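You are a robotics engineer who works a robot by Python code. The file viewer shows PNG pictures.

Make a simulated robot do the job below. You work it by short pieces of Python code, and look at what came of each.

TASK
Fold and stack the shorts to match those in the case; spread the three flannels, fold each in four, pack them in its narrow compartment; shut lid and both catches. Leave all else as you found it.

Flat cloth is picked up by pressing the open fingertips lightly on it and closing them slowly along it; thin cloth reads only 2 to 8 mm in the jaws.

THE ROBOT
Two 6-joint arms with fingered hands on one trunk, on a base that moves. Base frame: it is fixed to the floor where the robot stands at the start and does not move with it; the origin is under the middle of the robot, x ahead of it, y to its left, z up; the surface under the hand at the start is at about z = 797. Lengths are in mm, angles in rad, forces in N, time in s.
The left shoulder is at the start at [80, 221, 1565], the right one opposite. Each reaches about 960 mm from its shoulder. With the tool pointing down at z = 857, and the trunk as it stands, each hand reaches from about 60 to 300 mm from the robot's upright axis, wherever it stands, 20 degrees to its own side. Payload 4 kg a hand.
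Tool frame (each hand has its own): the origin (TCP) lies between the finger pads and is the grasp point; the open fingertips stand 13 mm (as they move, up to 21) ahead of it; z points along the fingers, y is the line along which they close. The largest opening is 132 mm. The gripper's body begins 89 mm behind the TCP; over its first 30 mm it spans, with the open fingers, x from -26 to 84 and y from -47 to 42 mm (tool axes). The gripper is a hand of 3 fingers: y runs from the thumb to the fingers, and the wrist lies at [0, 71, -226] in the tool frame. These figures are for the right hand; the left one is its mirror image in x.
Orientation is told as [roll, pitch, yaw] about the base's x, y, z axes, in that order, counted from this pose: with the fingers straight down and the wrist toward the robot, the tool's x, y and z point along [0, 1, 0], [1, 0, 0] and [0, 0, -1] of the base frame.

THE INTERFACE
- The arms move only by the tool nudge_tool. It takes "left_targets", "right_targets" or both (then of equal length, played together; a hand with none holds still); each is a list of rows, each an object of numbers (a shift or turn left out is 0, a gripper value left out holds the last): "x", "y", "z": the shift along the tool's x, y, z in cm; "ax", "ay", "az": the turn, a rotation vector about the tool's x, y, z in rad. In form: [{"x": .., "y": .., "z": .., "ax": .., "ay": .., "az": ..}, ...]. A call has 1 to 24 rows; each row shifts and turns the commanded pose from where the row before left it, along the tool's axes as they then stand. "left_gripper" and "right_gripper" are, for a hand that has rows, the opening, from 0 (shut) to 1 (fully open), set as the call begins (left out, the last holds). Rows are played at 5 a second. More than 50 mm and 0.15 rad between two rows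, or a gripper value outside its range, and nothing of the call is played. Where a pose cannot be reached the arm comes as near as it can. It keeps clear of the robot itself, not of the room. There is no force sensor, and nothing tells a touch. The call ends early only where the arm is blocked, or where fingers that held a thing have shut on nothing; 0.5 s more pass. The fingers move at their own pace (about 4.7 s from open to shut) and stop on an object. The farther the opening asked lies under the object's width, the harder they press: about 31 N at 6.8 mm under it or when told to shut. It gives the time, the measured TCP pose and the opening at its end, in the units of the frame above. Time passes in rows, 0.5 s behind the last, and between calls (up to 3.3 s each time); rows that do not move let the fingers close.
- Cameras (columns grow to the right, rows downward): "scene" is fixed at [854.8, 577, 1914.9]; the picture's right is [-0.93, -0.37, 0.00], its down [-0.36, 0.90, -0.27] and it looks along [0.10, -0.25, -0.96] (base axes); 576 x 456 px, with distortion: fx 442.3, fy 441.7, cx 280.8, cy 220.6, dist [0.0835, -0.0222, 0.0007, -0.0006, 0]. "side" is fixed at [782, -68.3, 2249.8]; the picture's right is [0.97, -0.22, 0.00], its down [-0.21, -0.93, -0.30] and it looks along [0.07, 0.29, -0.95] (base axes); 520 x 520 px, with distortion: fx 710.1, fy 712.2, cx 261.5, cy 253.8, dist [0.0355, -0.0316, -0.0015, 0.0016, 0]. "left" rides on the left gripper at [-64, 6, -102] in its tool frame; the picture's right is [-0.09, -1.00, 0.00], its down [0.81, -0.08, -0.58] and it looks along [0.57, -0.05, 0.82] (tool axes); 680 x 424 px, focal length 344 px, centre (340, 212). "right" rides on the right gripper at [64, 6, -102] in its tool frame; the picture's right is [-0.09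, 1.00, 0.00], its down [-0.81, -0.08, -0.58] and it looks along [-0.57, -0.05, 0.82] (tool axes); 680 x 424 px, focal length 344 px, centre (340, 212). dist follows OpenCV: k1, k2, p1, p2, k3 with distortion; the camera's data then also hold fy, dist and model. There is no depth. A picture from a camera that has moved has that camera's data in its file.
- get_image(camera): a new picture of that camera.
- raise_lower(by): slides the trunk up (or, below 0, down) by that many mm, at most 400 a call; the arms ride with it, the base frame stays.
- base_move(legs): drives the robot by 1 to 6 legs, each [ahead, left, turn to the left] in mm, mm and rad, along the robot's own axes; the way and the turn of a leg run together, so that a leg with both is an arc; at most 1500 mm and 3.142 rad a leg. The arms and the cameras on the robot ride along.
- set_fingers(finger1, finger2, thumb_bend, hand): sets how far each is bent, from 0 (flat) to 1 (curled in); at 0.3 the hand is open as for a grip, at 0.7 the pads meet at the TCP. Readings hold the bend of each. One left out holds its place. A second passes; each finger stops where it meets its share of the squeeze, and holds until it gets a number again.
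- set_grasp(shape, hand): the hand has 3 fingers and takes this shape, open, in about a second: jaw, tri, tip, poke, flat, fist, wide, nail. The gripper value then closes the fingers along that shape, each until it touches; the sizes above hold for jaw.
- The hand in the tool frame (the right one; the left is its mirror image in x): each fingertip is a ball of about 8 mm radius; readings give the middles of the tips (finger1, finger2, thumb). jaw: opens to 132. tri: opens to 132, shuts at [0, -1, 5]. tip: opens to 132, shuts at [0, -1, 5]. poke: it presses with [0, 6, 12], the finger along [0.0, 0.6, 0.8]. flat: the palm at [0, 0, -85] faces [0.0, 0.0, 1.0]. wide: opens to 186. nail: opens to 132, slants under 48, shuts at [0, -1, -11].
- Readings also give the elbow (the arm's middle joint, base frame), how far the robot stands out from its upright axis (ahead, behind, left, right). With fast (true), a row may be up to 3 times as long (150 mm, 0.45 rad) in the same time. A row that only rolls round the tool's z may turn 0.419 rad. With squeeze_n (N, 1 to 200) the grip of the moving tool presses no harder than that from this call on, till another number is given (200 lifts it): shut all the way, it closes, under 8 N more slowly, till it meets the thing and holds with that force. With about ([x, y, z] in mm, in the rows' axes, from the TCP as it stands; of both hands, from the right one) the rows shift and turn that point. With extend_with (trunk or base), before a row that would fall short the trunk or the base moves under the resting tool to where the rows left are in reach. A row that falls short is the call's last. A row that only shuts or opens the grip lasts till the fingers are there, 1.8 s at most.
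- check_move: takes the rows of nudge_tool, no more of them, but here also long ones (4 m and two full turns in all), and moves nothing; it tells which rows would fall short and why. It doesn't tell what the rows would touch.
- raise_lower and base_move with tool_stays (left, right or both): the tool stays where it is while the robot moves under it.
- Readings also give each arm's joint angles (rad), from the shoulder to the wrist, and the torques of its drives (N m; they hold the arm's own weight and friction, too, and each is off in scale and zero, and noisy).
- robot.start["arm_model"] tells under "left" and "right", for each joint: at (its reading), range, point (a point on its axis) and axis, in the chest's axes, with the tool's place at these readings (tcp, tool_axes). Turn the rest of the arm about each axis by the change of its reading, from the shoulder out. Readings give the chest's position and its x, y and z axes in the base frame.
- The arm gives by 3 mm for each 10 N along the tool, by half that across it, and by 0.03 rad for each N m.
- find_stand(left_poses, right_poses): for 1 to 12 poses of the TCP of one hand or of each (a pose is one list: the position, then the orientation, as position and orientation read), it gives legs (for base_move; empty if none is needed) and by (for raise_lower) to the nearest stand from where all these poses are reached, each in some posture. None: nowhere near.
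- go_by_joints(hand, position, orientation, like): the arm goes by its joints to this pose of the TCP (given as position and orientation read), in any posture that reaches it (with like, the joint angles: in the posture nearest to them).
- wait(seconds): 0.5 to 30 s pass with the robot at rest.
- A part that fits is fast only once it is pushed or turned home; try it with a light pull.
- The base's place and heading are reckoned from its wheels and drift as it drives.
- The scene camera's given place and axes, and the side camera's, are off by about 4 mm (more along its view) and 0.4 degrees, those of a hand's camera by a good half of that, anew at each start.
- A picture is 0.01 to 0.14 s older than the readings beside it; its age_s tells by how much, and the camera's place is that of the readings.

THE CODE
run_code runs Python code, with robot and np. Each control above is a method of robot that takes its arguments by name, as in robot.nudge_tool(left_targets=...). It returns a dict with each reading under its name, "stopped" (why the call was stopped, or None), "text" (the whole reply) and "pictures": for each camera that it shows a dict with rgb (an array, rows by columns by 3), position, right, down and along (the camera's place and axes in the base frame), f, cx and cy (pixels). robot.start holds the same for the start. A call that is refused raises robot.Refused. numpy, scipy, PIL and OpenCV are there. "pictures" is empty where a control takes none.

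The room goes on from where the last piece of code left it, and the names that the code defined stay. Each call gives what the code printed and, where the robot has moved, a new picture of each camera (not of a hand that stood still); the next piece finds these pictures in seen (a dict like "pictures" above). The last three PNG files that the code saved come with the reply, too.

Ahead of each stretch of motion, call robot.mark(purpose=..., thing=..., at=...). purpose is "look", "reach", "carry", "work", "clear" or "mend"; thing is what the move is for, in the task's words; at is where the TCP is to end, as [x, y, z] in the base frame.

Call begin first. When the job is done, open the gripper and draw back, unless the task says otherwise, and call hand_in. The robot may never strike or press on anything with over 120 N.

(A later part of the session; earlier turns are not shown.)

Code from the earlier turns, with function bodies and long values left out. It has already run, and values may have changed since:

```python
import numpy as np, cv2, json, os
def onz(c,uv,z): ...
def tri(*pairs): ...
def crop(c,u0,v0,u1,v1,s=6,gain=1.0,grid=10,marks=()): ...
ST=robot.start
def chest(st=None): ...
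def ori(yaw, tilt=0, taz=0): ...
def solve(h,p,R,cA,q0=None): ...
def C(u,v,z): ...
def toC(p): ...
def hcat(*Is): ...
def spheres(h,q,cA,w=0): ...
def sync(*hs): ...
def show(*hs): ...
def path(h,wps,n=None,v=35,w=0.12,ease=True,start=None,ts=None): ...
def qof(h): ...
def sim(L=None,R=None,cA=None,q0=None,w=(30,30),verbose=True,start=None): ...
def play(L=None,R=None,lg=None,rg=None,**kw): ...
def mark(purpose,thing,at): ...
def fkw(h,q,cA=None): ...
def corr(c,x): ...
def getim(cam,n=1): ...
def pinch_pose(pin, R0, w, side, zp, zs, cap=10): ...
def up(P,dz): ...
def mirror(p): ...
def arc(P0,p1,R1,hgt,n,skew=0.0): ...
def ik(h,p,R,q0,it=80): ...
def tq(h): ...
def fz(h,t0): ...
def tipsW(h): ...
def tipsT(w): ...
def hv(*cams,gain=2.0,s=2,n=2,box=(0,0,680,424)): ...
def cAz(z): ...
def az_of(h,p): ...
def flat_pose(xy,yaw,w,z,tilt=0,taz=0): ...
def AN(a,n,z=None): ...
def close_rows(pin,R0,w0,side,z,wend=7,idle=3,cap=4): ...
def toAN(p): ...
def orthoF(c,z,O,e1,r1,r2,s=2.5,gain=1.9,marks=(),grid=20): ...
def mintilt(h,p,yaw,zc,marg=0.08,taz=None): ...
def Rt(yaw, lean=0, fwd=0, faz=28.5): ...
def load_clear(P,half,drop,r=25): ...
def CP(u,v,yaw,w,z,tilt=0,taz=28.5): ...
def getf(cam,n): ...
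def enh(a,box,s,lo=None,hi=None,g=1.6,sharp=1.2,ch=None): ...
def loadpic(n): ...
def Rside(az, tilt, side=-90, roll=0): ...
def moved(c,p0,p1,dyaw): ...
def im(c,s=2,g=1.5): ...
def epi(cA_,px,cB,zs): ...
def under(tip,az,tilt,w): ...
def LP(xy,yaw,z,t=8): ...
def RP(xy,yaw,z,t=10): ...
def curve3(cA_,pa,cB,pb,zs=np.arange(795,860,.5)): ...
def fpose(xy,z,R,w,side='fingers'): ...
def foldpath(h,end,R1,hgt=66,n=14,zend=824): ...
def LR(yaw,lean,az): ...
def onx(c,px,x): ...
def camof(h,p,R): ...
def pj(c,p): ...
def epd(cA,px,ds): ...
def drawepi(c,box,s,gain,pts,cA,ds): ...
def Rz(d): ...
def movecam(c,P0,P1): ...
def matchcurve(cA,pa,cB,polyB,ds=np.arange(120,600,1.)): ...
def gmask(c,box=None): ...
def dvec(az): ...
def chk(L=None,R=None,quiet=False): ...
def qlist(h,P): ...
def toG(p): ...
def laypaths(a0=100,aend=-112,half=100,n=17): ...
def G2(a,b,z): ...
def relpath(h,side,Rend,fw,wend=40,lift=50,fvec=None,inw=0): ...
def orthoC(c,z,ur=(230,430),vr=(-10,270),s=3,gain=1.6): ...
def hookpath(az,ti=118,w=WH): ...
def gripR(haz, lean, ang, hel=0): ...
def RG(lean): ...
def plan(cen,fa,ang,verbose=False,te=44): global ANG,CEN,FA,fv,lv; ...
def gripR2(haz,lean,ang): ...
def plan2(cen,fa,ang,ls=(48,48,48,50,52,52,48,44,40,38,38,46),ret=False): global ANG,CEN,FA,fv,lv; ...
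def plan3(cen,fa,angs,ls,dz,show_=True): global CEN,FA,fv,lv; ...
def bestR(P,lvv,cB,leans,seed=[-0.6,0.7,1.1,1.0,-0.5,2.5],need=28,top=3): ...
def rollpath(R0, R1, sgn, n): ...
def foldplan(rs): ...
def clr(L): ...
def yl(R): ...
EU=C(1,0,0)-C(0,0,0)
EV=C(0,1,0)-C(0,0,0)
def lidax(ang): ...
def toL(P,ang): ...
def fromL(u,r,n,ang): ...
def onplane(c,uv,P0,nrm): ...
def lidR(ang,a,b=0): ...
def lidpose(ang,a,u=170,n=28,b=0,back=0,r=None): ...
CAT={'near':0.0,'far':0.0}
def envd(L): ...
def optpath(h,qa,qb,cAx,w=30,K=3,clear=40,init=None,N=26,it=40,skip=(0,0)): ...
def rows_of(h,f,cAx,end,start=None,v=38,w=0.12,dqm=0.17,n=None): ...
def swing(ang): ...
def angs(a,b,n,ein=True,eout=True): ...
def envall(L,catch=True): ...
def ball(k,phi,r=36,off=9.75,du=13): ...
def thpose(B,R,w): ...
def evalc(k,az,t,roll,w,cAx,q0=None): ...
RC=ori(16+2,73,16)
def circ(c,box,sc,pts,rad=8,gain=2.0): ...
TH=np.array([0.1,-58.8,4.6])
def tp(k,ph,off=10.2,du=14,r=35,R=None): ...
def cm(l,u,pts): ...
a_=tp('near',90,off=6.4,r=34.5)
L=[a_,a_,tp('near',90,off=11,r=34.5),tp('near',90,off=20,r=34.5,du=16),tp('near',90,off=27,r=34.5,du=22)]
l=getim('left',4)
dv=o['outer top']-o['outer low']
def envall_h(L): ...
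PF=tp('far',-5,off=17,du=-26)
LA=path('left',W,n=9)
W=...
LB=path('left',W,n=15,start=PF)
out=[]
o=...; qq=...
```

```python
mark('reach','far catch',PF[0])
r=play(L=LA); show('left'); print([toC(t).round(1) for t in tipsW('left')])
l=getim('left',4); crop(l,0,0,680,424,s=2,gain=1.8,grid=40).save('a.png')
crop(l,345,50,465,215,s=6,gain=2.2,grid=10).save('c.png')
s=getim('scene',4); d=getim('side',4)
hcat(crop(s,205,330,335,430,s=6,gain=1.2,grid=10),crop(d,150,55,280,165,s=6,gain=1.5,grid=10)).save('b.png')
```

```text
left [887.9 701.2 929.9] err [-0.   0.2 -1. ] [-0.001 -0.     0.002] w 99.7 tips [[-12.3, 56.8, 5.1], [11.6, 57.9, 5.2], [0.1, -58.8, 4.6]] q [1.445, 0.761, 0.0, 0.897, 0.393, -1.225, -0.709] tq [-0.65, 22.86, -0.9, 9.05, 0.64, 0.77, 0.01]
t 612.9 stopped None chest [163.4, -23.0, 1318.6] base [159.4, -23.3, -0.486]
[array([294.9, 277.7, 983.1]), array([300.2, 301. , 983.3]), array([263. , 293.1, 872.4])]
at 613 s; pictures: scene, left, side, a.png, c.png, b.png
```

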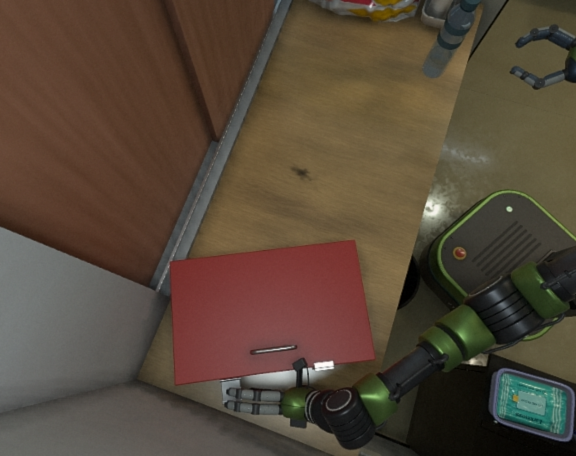

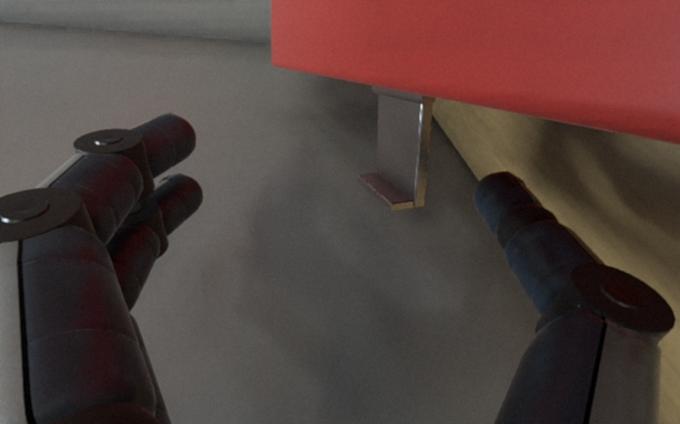

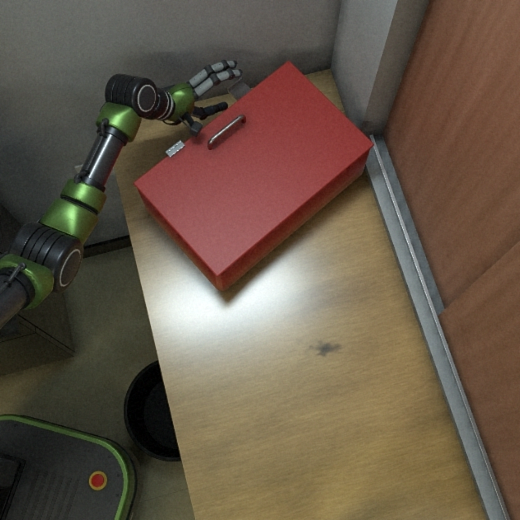

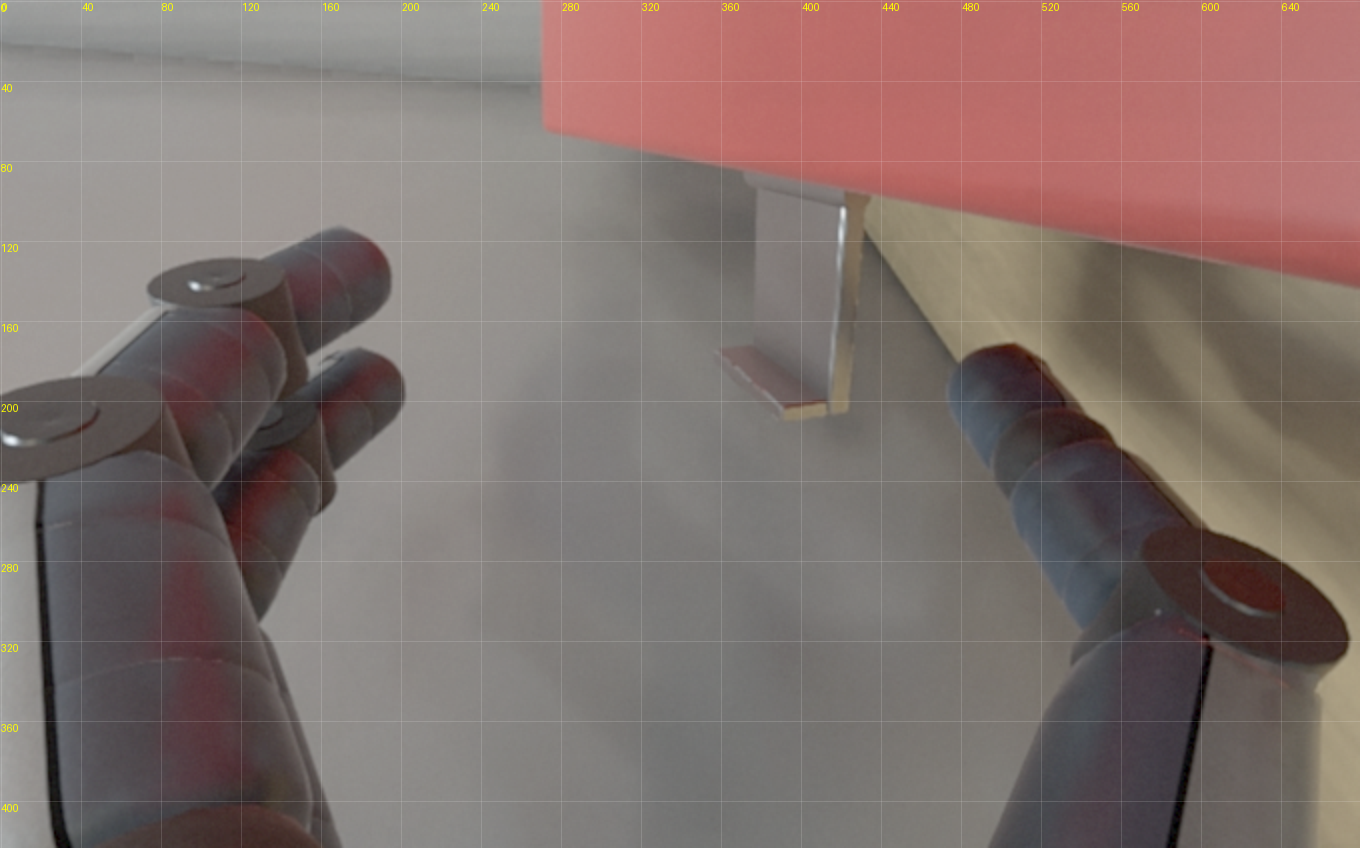

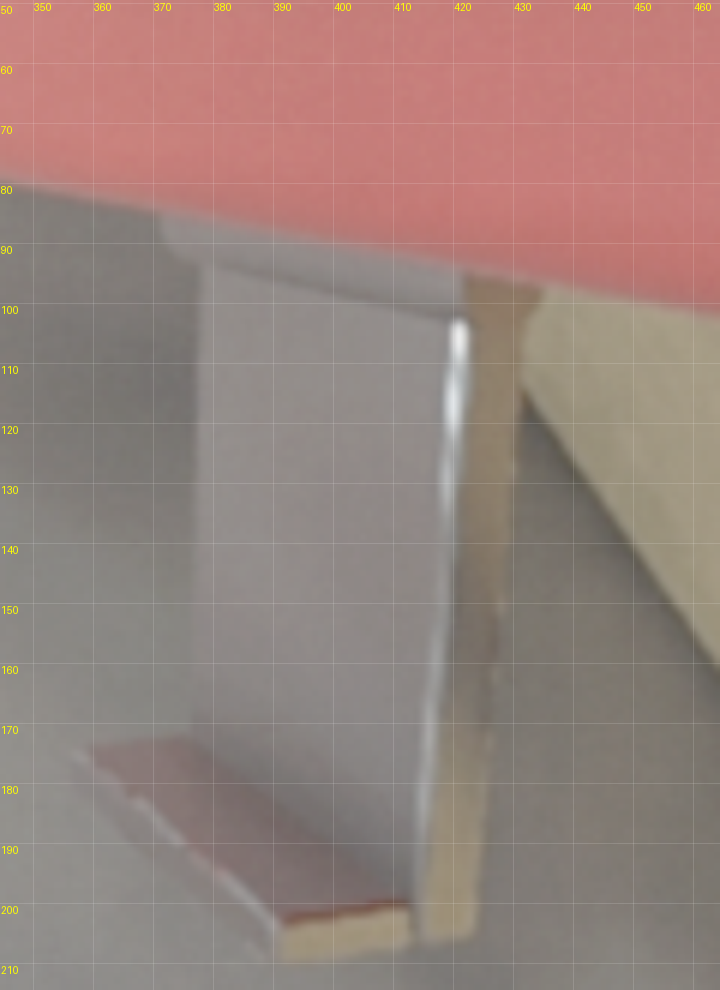

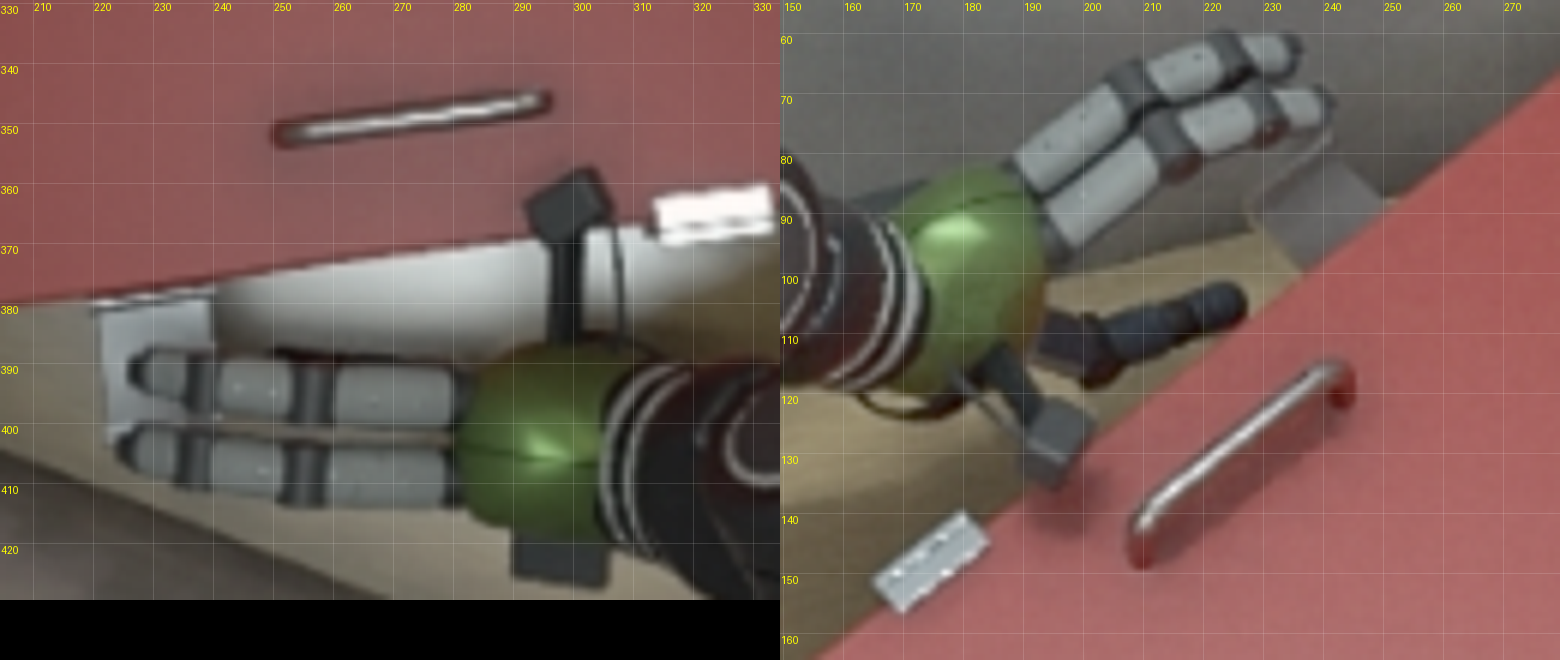

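```python
o=cm(l,289,(('bot out',(423.6,205.5)),('bot in',(432,104)),('top in',(421.5,103)),('lip tip',(391,208))))
for uv in ((274,65),(440,97.3),(560,120.5),(680,143.3)): print('lid edge', toC(onz(l,uv,932)).round(1))
P,e=tri((l,(391,207)),(s,(240.4,400.6))); print(toC(P).round(1),e)
print(ball('far',-5,off=2.2,r=45.7).round(1), toC(ball('far',-5,off=2.2,r=45.7)).round(1), toC(ball('far',-5,off=2.2,r=3.3)).round(1))
```

```text
bot out [306.  885.2]
bot in [263.7 889.3]
top in [263.5 893.9]
lip tip [306.1 900.9]
lid edge [408.4 255.1 932. ]
lid edge [220.8 255.9 932. ]
lid edge [198.1 256.  932. ]
lid edge [187.1 256.  932. ]
[291.2 306.8 899.7] [0.2, 0.2]
[904.8 724.7 887.1] [302.  304.9 887.1] [302.  262.7 890.8]
at 613 s; pictures: none, as the robot has not moved
```

```python
HC=np.array([260.4,892.4])
W=[tp('far',-5,off=16.5,du=-8),tp('far',-5,off=15.5,du=6),tp('far',-5,off=12.5,du=13)]+[tp('far',a) for a in (5,20,35,50,62,70,77,84)]
LB=path('left',W,n=14,ease=False)+[tp('far',90,off=9.6,r=34.5),tp('far',90,off=7.0,r=34.5),tp('far',90,off=6.6,r=34.5)]
print([toC(p+R@TH).round(0).tolist() for p,R in LB])
assert chk(L=LB)
mark('work','far catch',LB[-1][0])
r=play(L=LB); show('left'); print([toC(t).round(1) for t in tipsW('left')])
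l=getim('left',4); crop(l,400,110,680,300,s=5,gain=1.8,grid=20).save('a.png')
s=getim('scene',4); d=getim('side',4)
hcat(crop(s,190,330,345,430,s=5,gain=1.2,grid=10),crop(d,160,40,300,165,s=5,gain=1.5,grid=10)).save('b.png')
```

```text
[[270.0, 293.0, 873.0], [277.0, 294.0, 873.0], [284.0, 294.0, 873.0], [291.0, 294.0, 873.0], [298.0, 294.0, 875.0], [302.0, 295.0, 879.0], [303.0, 296.0, 886.0], [303.0, 297.0, 893.0], [303.0, 296.0, 900.0], [303.0, 294.0, 907.0], [303.0, 290.0, 913.0], [303.0, 286.0, 918.0], [303.0, 280.0, 923.0], [303.0, 274.0, 926.0], [303.0, 270.0, 927.0], [303.0, 267.0, 927.0], [303.0, 267.0, 927.0]]
left [934.8 700.7 983.3] err [-0.7  3.5 -1.1] [0.003 0.005 0.003] w 99.7 tips [[-12.3, 56.8, 5.1], [11.6, 57.9, 5.2], [0.1, -58.8, 4.6]] q [1.382, 0.878, 0.0, 0.836, 0.351, -1.255, -0.627] tq [-3.18, 23.13, -0.89, 8.97, 1.45, 0.17, -0.15]
t 616.5 stopped None chest [163.3, -22.0, 1318.6] base [159.3, -23.2, -0.486]
[array([ 336. ,  254.6, 1036.4]), array([ 341.3,  277.9, 1036.7]), array([303.9, 270.6, 925.8])]
at 616 s; pictures: scene, left, side, a.png, b.png
```

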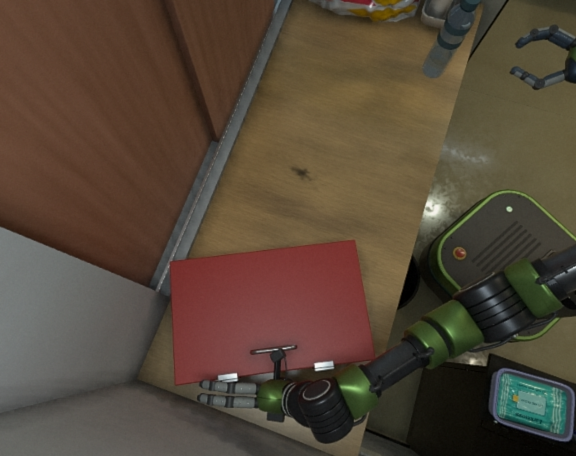

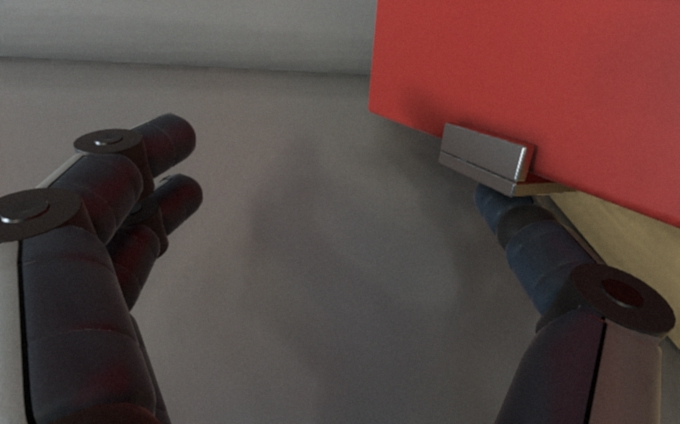

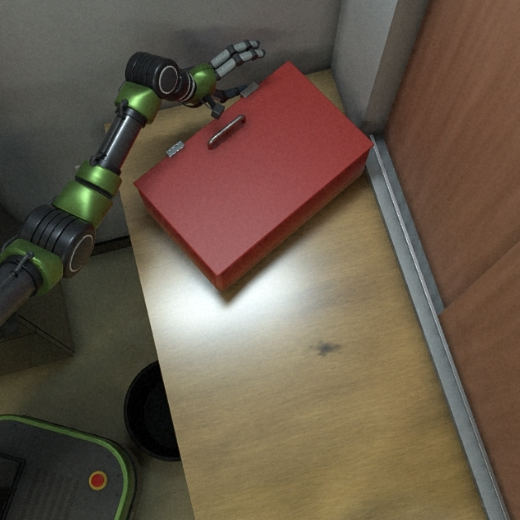

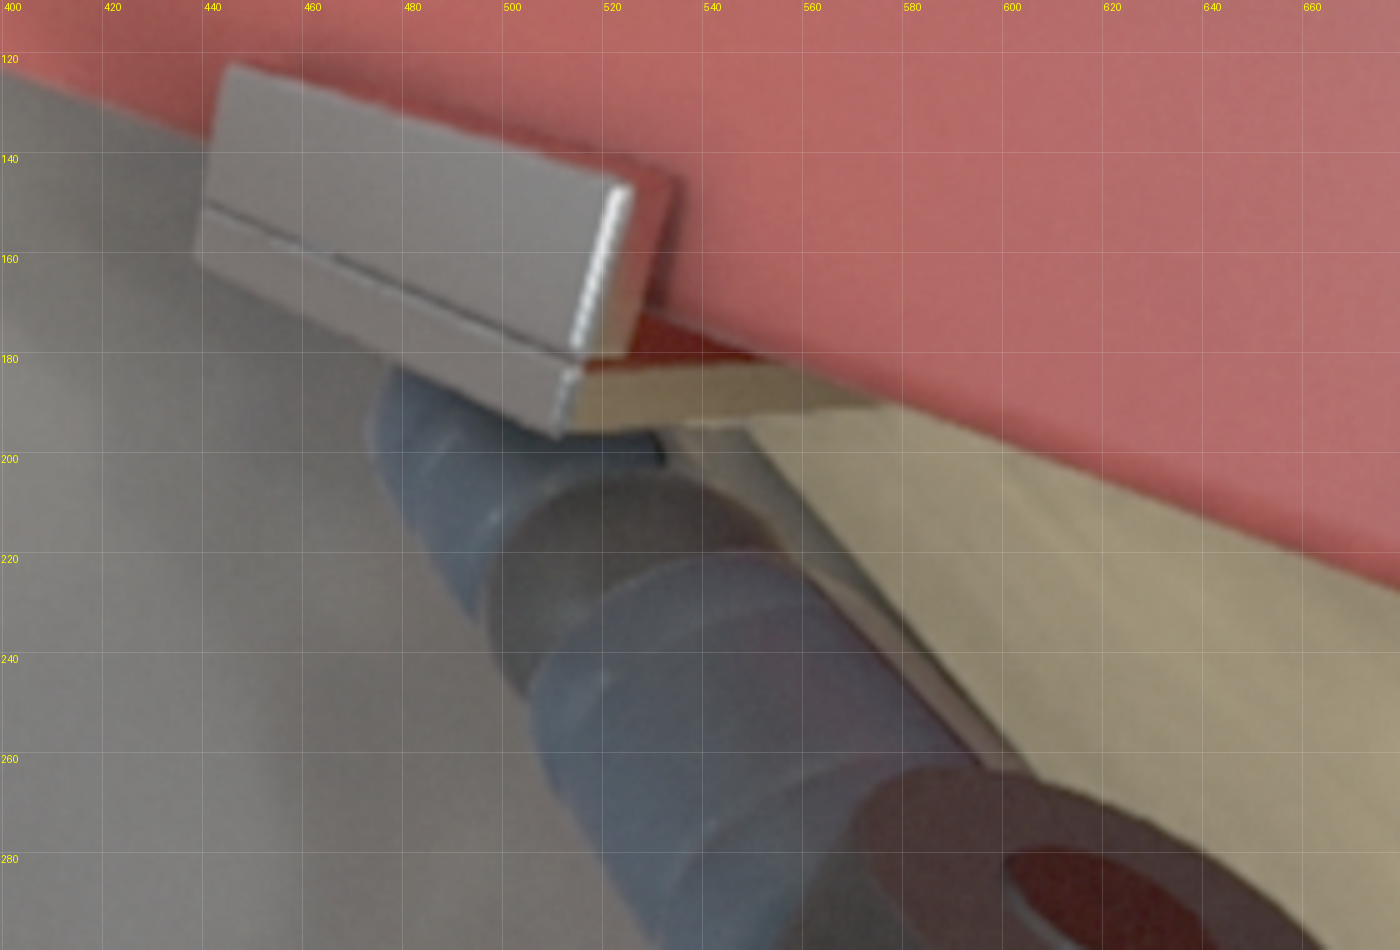

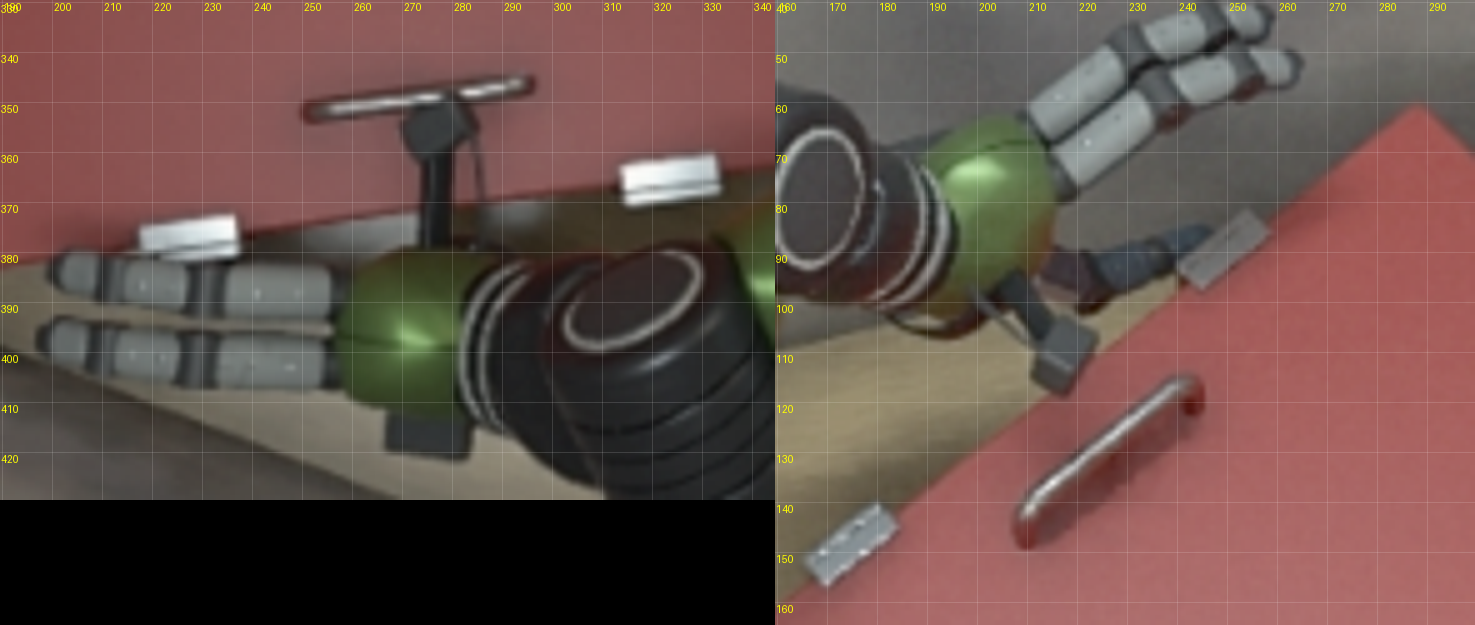

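```python
o=cm(l,289,(('outer top',(511.5,196.5)),('outer low',(578,190.5))))
dv=o['outer top']-o['outer low']; print('angle',np.degrees(np.arctan2(dv[1],dv[0])))
CAT['far']=90.
R2=ori(26,62,26)
END=(C(-25,255,1090),R2)
W=[(C(298,283,929)-RC@TH,RC),(C(262,290,962)-RC@TH,RC),(C(130,275,1075),ori(22,68,22)),END]
L=[tp('far',90,off=11,r=34.5),tp('far',90,off=18,r=35,du=12)]
L+=path('left',W,start=L[-1],n=14)
q,rep,pm=sim(L=L,w=(100,40))
qq=qof('left')
print([ (lambda e:(round(e[0]),e[1]))(envd(spheres('left',solve('left',p,R,chest(),qq)[0],chest(),100))) for p,R in L])
assert chk(L=L)
mark('clear','far catch',END[0])
r=play(L=L); show('left')
l=getim('left',4); crop(l,0,0,680,424,s=2,gain=1.6,grid=0).save('a.png')
s=getim('scene',4); d=getim('side',4)
hcat(crop(s,160,225,390,420,s=4,gain=1.2,grid=0),crop(d,125,50,385,300,s=3,gain=1.5,grid=0)).save('b.png')
```

```text
outer top [263.9 935.1]
outer low [263.5 906.9]
angle 89.29083909884103
left n 16 {'err': 0.438, 'marg': 0.0, 'env': (0, 'plate_far', 0), 'dq': 0.161, 'step': 31.196, 'rot': 0.025, 'sing': 1.258, 'first_bad': 10.0} q [ 1.61  0.34  2.36  0.33 -2.01 -0.4 ]
arm gap (298, 14)
[(0, 'plate_far'), (7, 'plate_far'), (13, 'plate_far'), (21, 'plate_far'), (36, 'case'), (47, 'case'), (57, 'case'), (65, 'case'), (67, 'plate_near'), (71, 'plate_near'), (69, 'cab'), (62, 'cab'), (57, 'cab'), (54, 'cab'), (53, 'cab'), (53, 'cab')]
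CHK left hand would fall short: row 12, 13, 14, 15, 16 (row 12: joint 5 at its end (1 is at the shoulder); short by 31.0 mm and 0.035 rad; the last pose is in reach with the trunk moved by 100.0 mm; with extend_with the robot looks for a place from which the rows are in reach)
Traceback (most recent call last):
  File "code318", line 12, in <module>
    assert chk(L=L)
           ~~~^^^^^
AssertionError
at 616 s; pictures: scene, side
```

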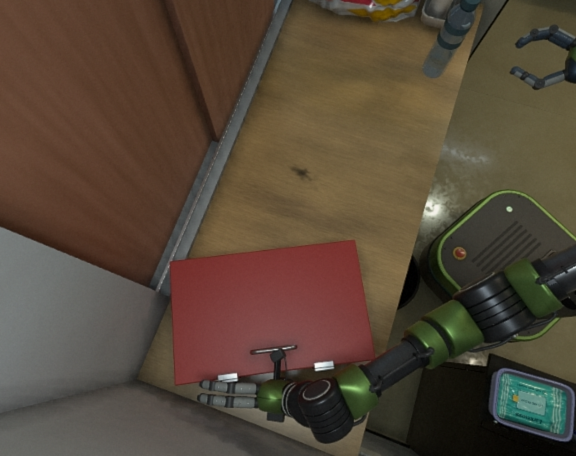

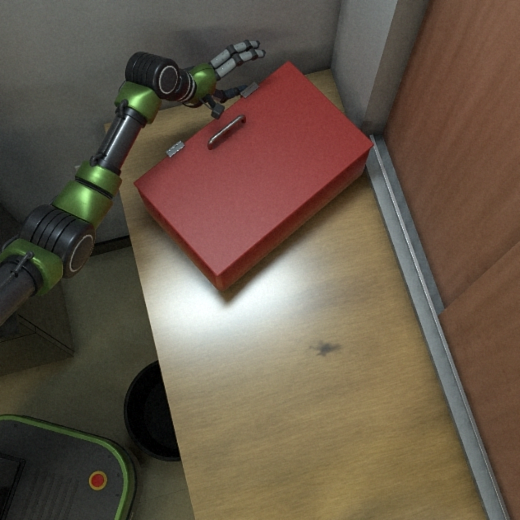

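```python
for tl,ez in ((88,1110),(92,1120),(96,1120)):
    END=(C(0,250,ez),ori(34,tl,34))
    W=[(C(298,283,929)-RC@TH,RC),(C(262,290,962)-RC@TH,ori(19,75,17)),(C(140,272,1080),ori(27,(75+tl)/2,26)),END]
    L=[tp('far',90,off=11,r=34.5),tp('far',90,off=18,r=35,du=12)]
    L+=path('left',W,start=L[-1],n=14)
    q,rep,pm=sim(L=L,w=(100,40))
    if rep['left']['marg']>0.1 and rep['left']['err']<1e-3: break
qq=qof('left')
print([ (lambda e:(round(e[0]),e[1]))(envd(spheres('left',solve('left',p,R,chest(),qq)[0],chest(),100))) for p,R in L])
assert chk(L=L)
mark('clear','far catch',END[0])
r=play(L=L); show('left')
l=getim('left',4); crop(l,0,0,680,424,s=2,gain=1.6,grid=0).save('a.png')
s=getim('scene',4); d=getim('side',4)
hcat(crop(s,160,225,390,420,s=4,gain=1.2,grid=0),crop(d,125,50,385,300,s=3,gain=1.5,grid=0)).save('b.png')
```

```text
left n 16 {'err': 0.0, 'marg': 0.172, 'env': (0, 'plate_far', 0), 'dq': 0.167, 'step': 29.361, 'rot': 0.037, 'sing': 1.258} q [ 1.57  0.07  2.39  0.36 -1.68 -0.3 ]
arm gap (279, 15)
[(0, 'plate_far'), (7, 'plate_far'), (13, 'plate_far'), (19, 'plate_far'), (34, 'case'), (44, 'case'), (54, 'case'), (62, 'case'), (65, 'handle'), (64, 'cab'), (63, 'cab'), (68, 'cab'), (78, 'cab'), (93, 'cab'), (100, 'cab'), (102, 'cab')]
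left [ 666.2  532.5 1109.9] err [ 0.7  0.  -0.1] [-0.002  0.005  0.002] w 99.7 tips [[-12.3, 56.8, 5.1], [11.6, 57.9, 5.2], [0.1, -58.8, 4.6]] q [1.571, 0.077, 0.0, 2.388, 0.358, -1.684, -0.302] tq [0.34, 9.49, -1.03, 7.81, 0.63, 1.13, -0.08]
t 620.1 stopped None chest [162.4, -24.1, 1318.6] base [159.4, -23.3, -0.486]
at 620 s; pictures: scene, left, side, a.png, b.png
```

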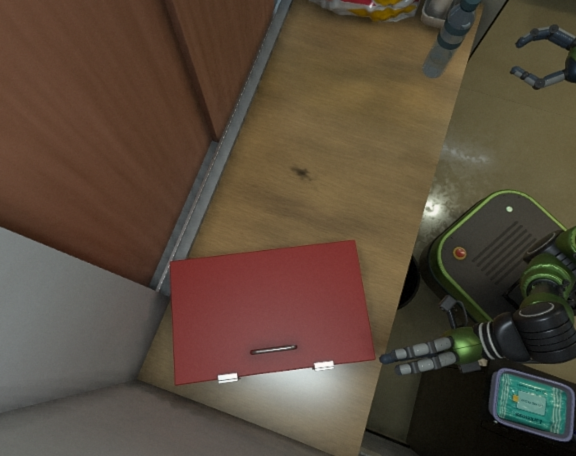

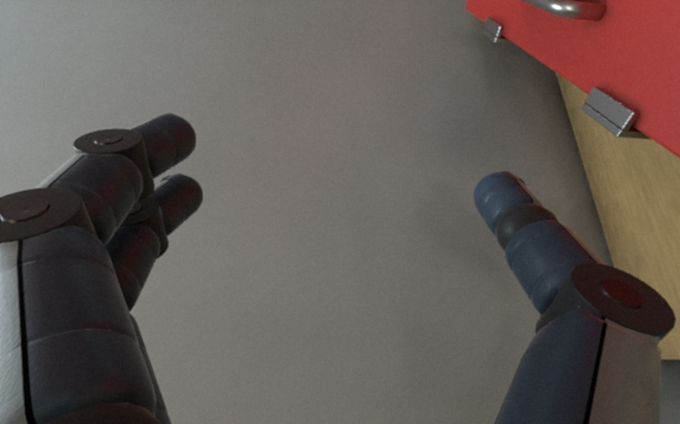

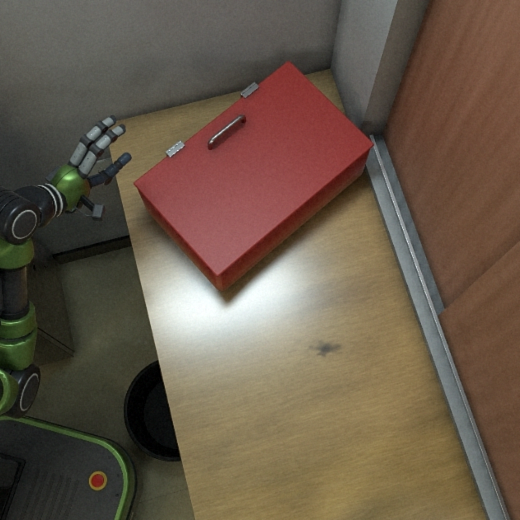

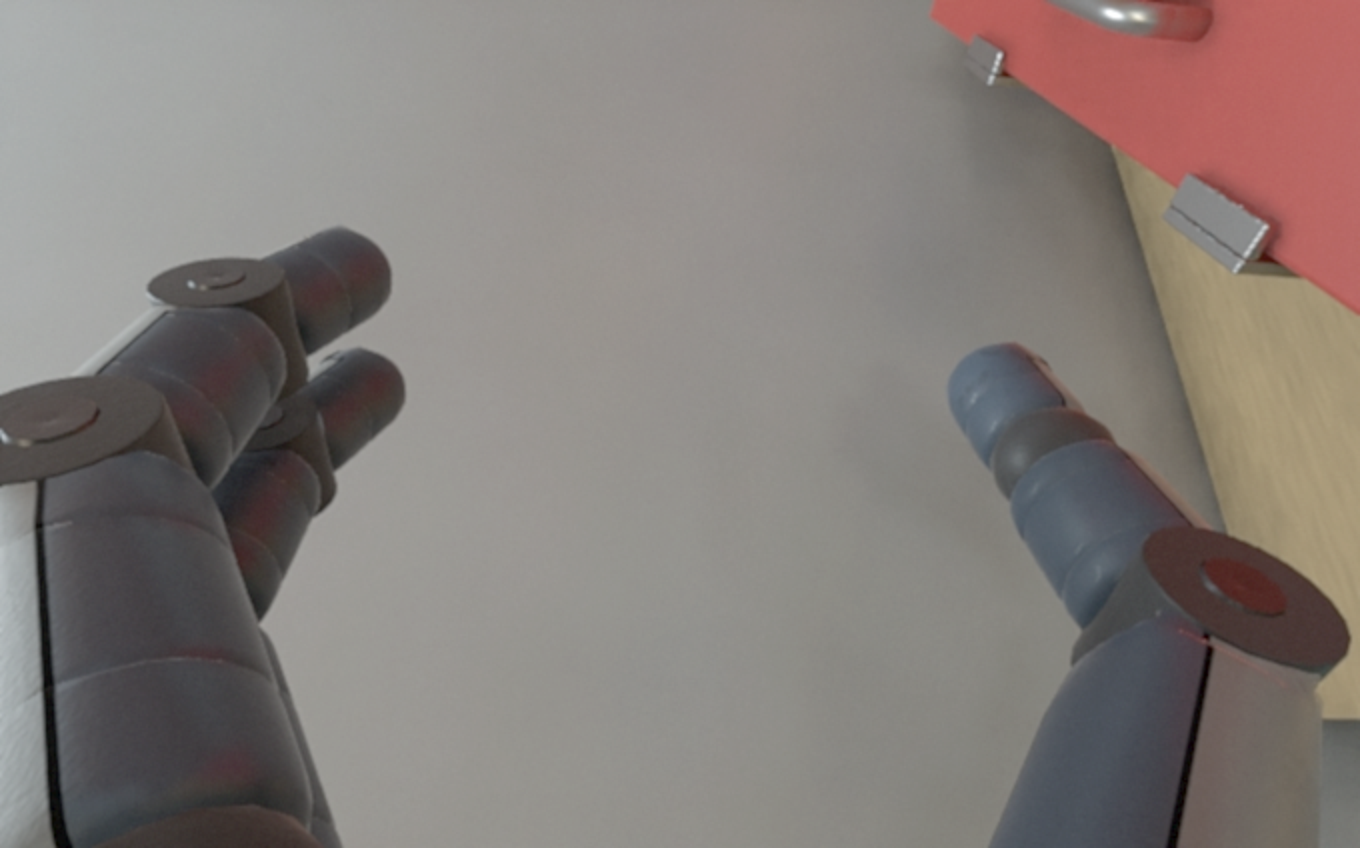

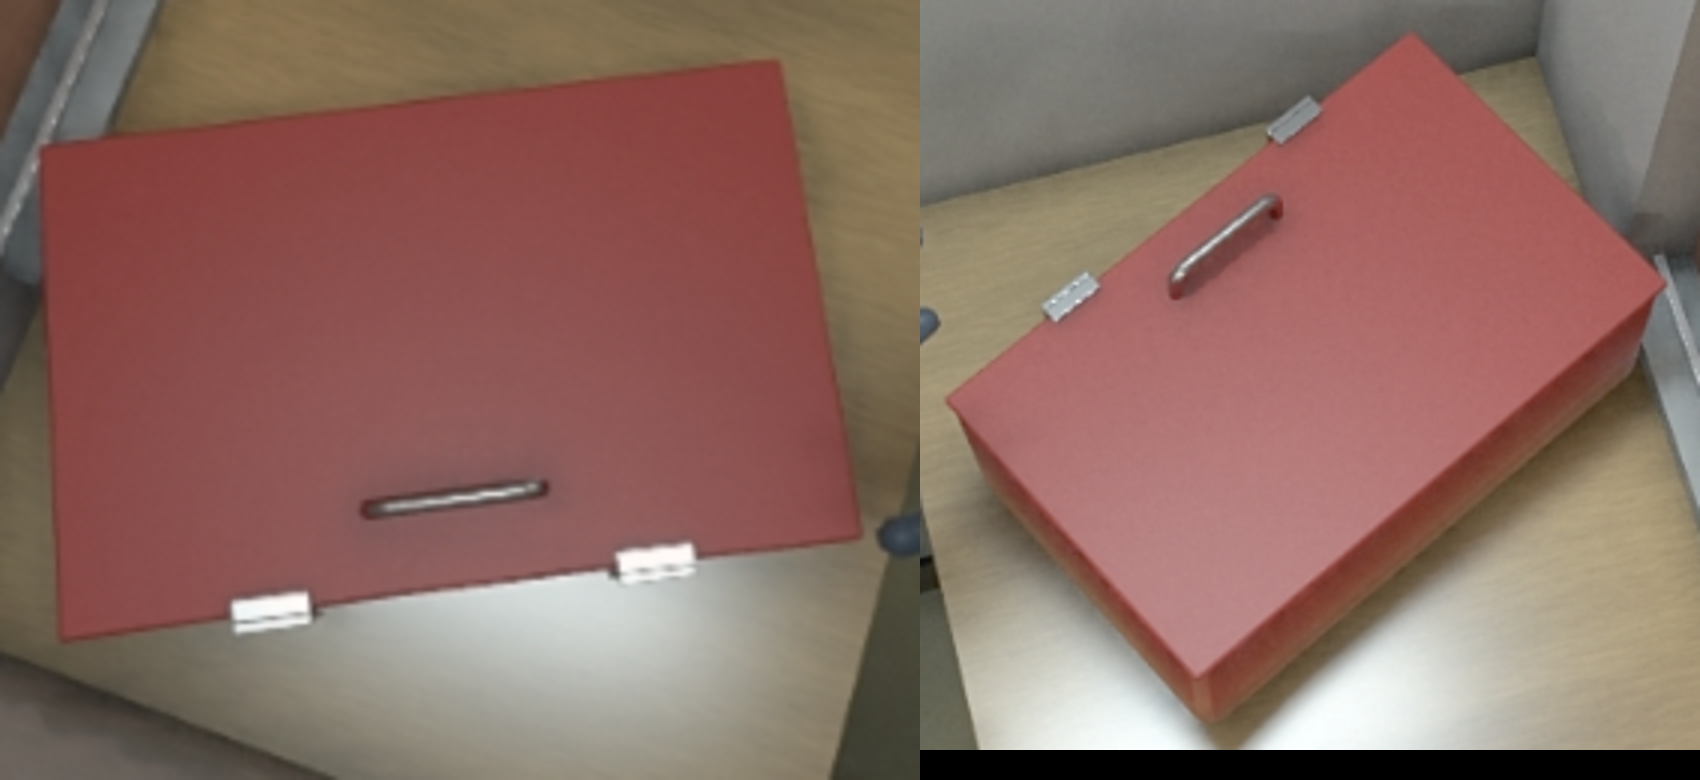

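```python
from PIL import Image
s=getim('scene',4); d=getim('side',4); l=getim('left',4)
P0=robot.start['pictures']
def big(a,k=1.5):
    a=np.clip(np.array(a,float),0,255).astype(np.uint8); im=Image.fromarray(a); return im.resize((int(im.width*k),int(im.height*k)),Image.LANCZOS)
hcat(big(P0['scene']['rgb']),big(s['rgb'])).save('a.png')
hcat(big(P0['side']['rgb']),big(d['rgb'])).save('b.png')
orthoC(s,938,ur=(60,360),vr=(225,285),s=5,gain=0.9).save('c.png')
print(ST['left_width'], ST['right_width'])
```

```text
99.7 40.7
at 620 s; pictures: a.png, b.png, c.png
```

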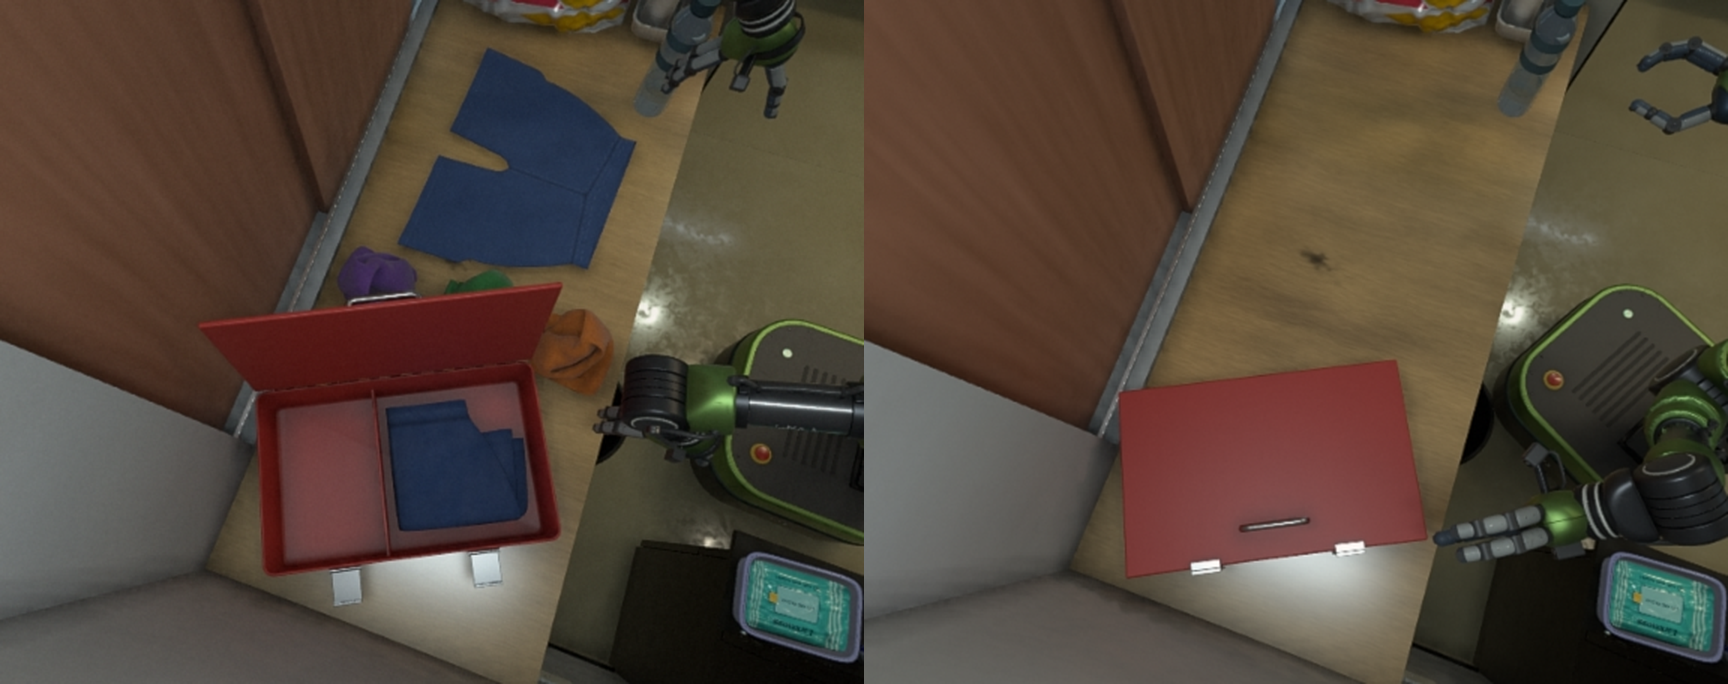

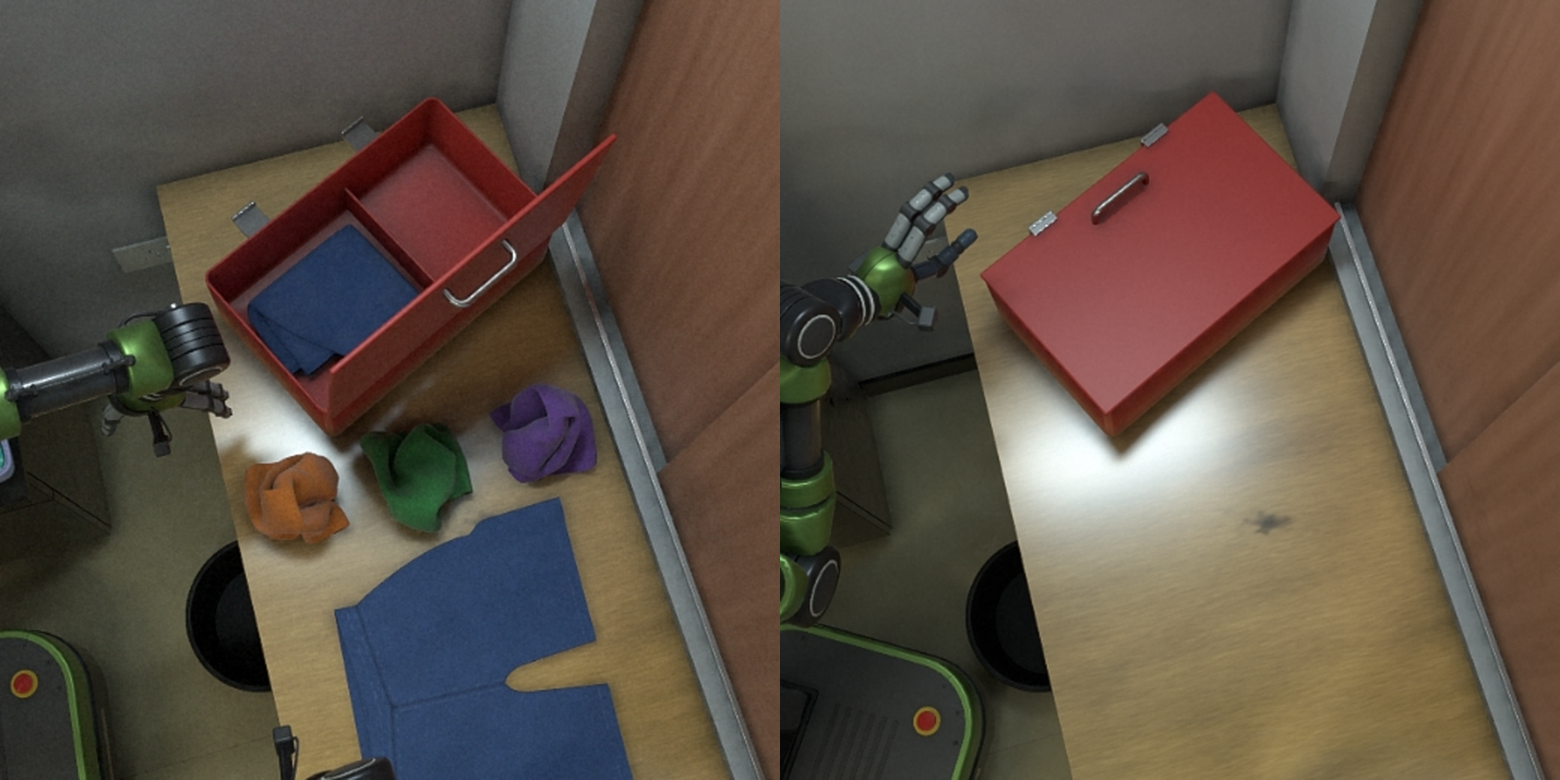

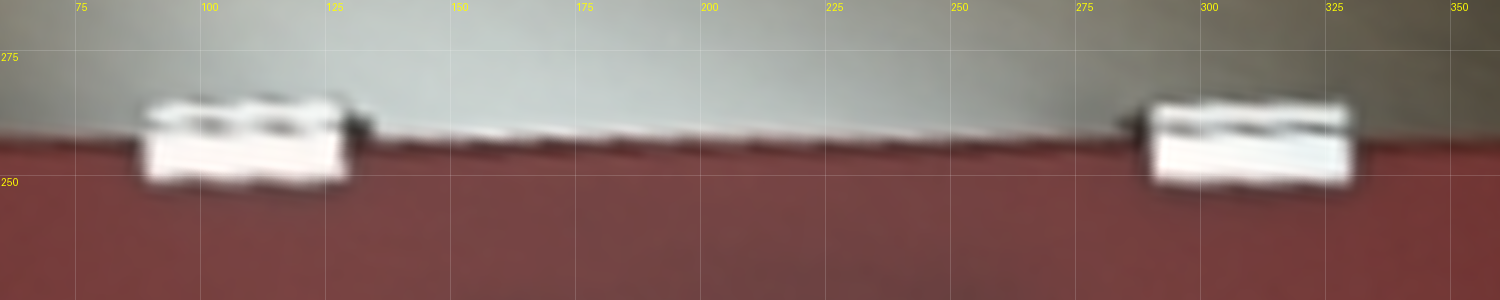

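Request:
hand_in()

```text
Handed in.
```

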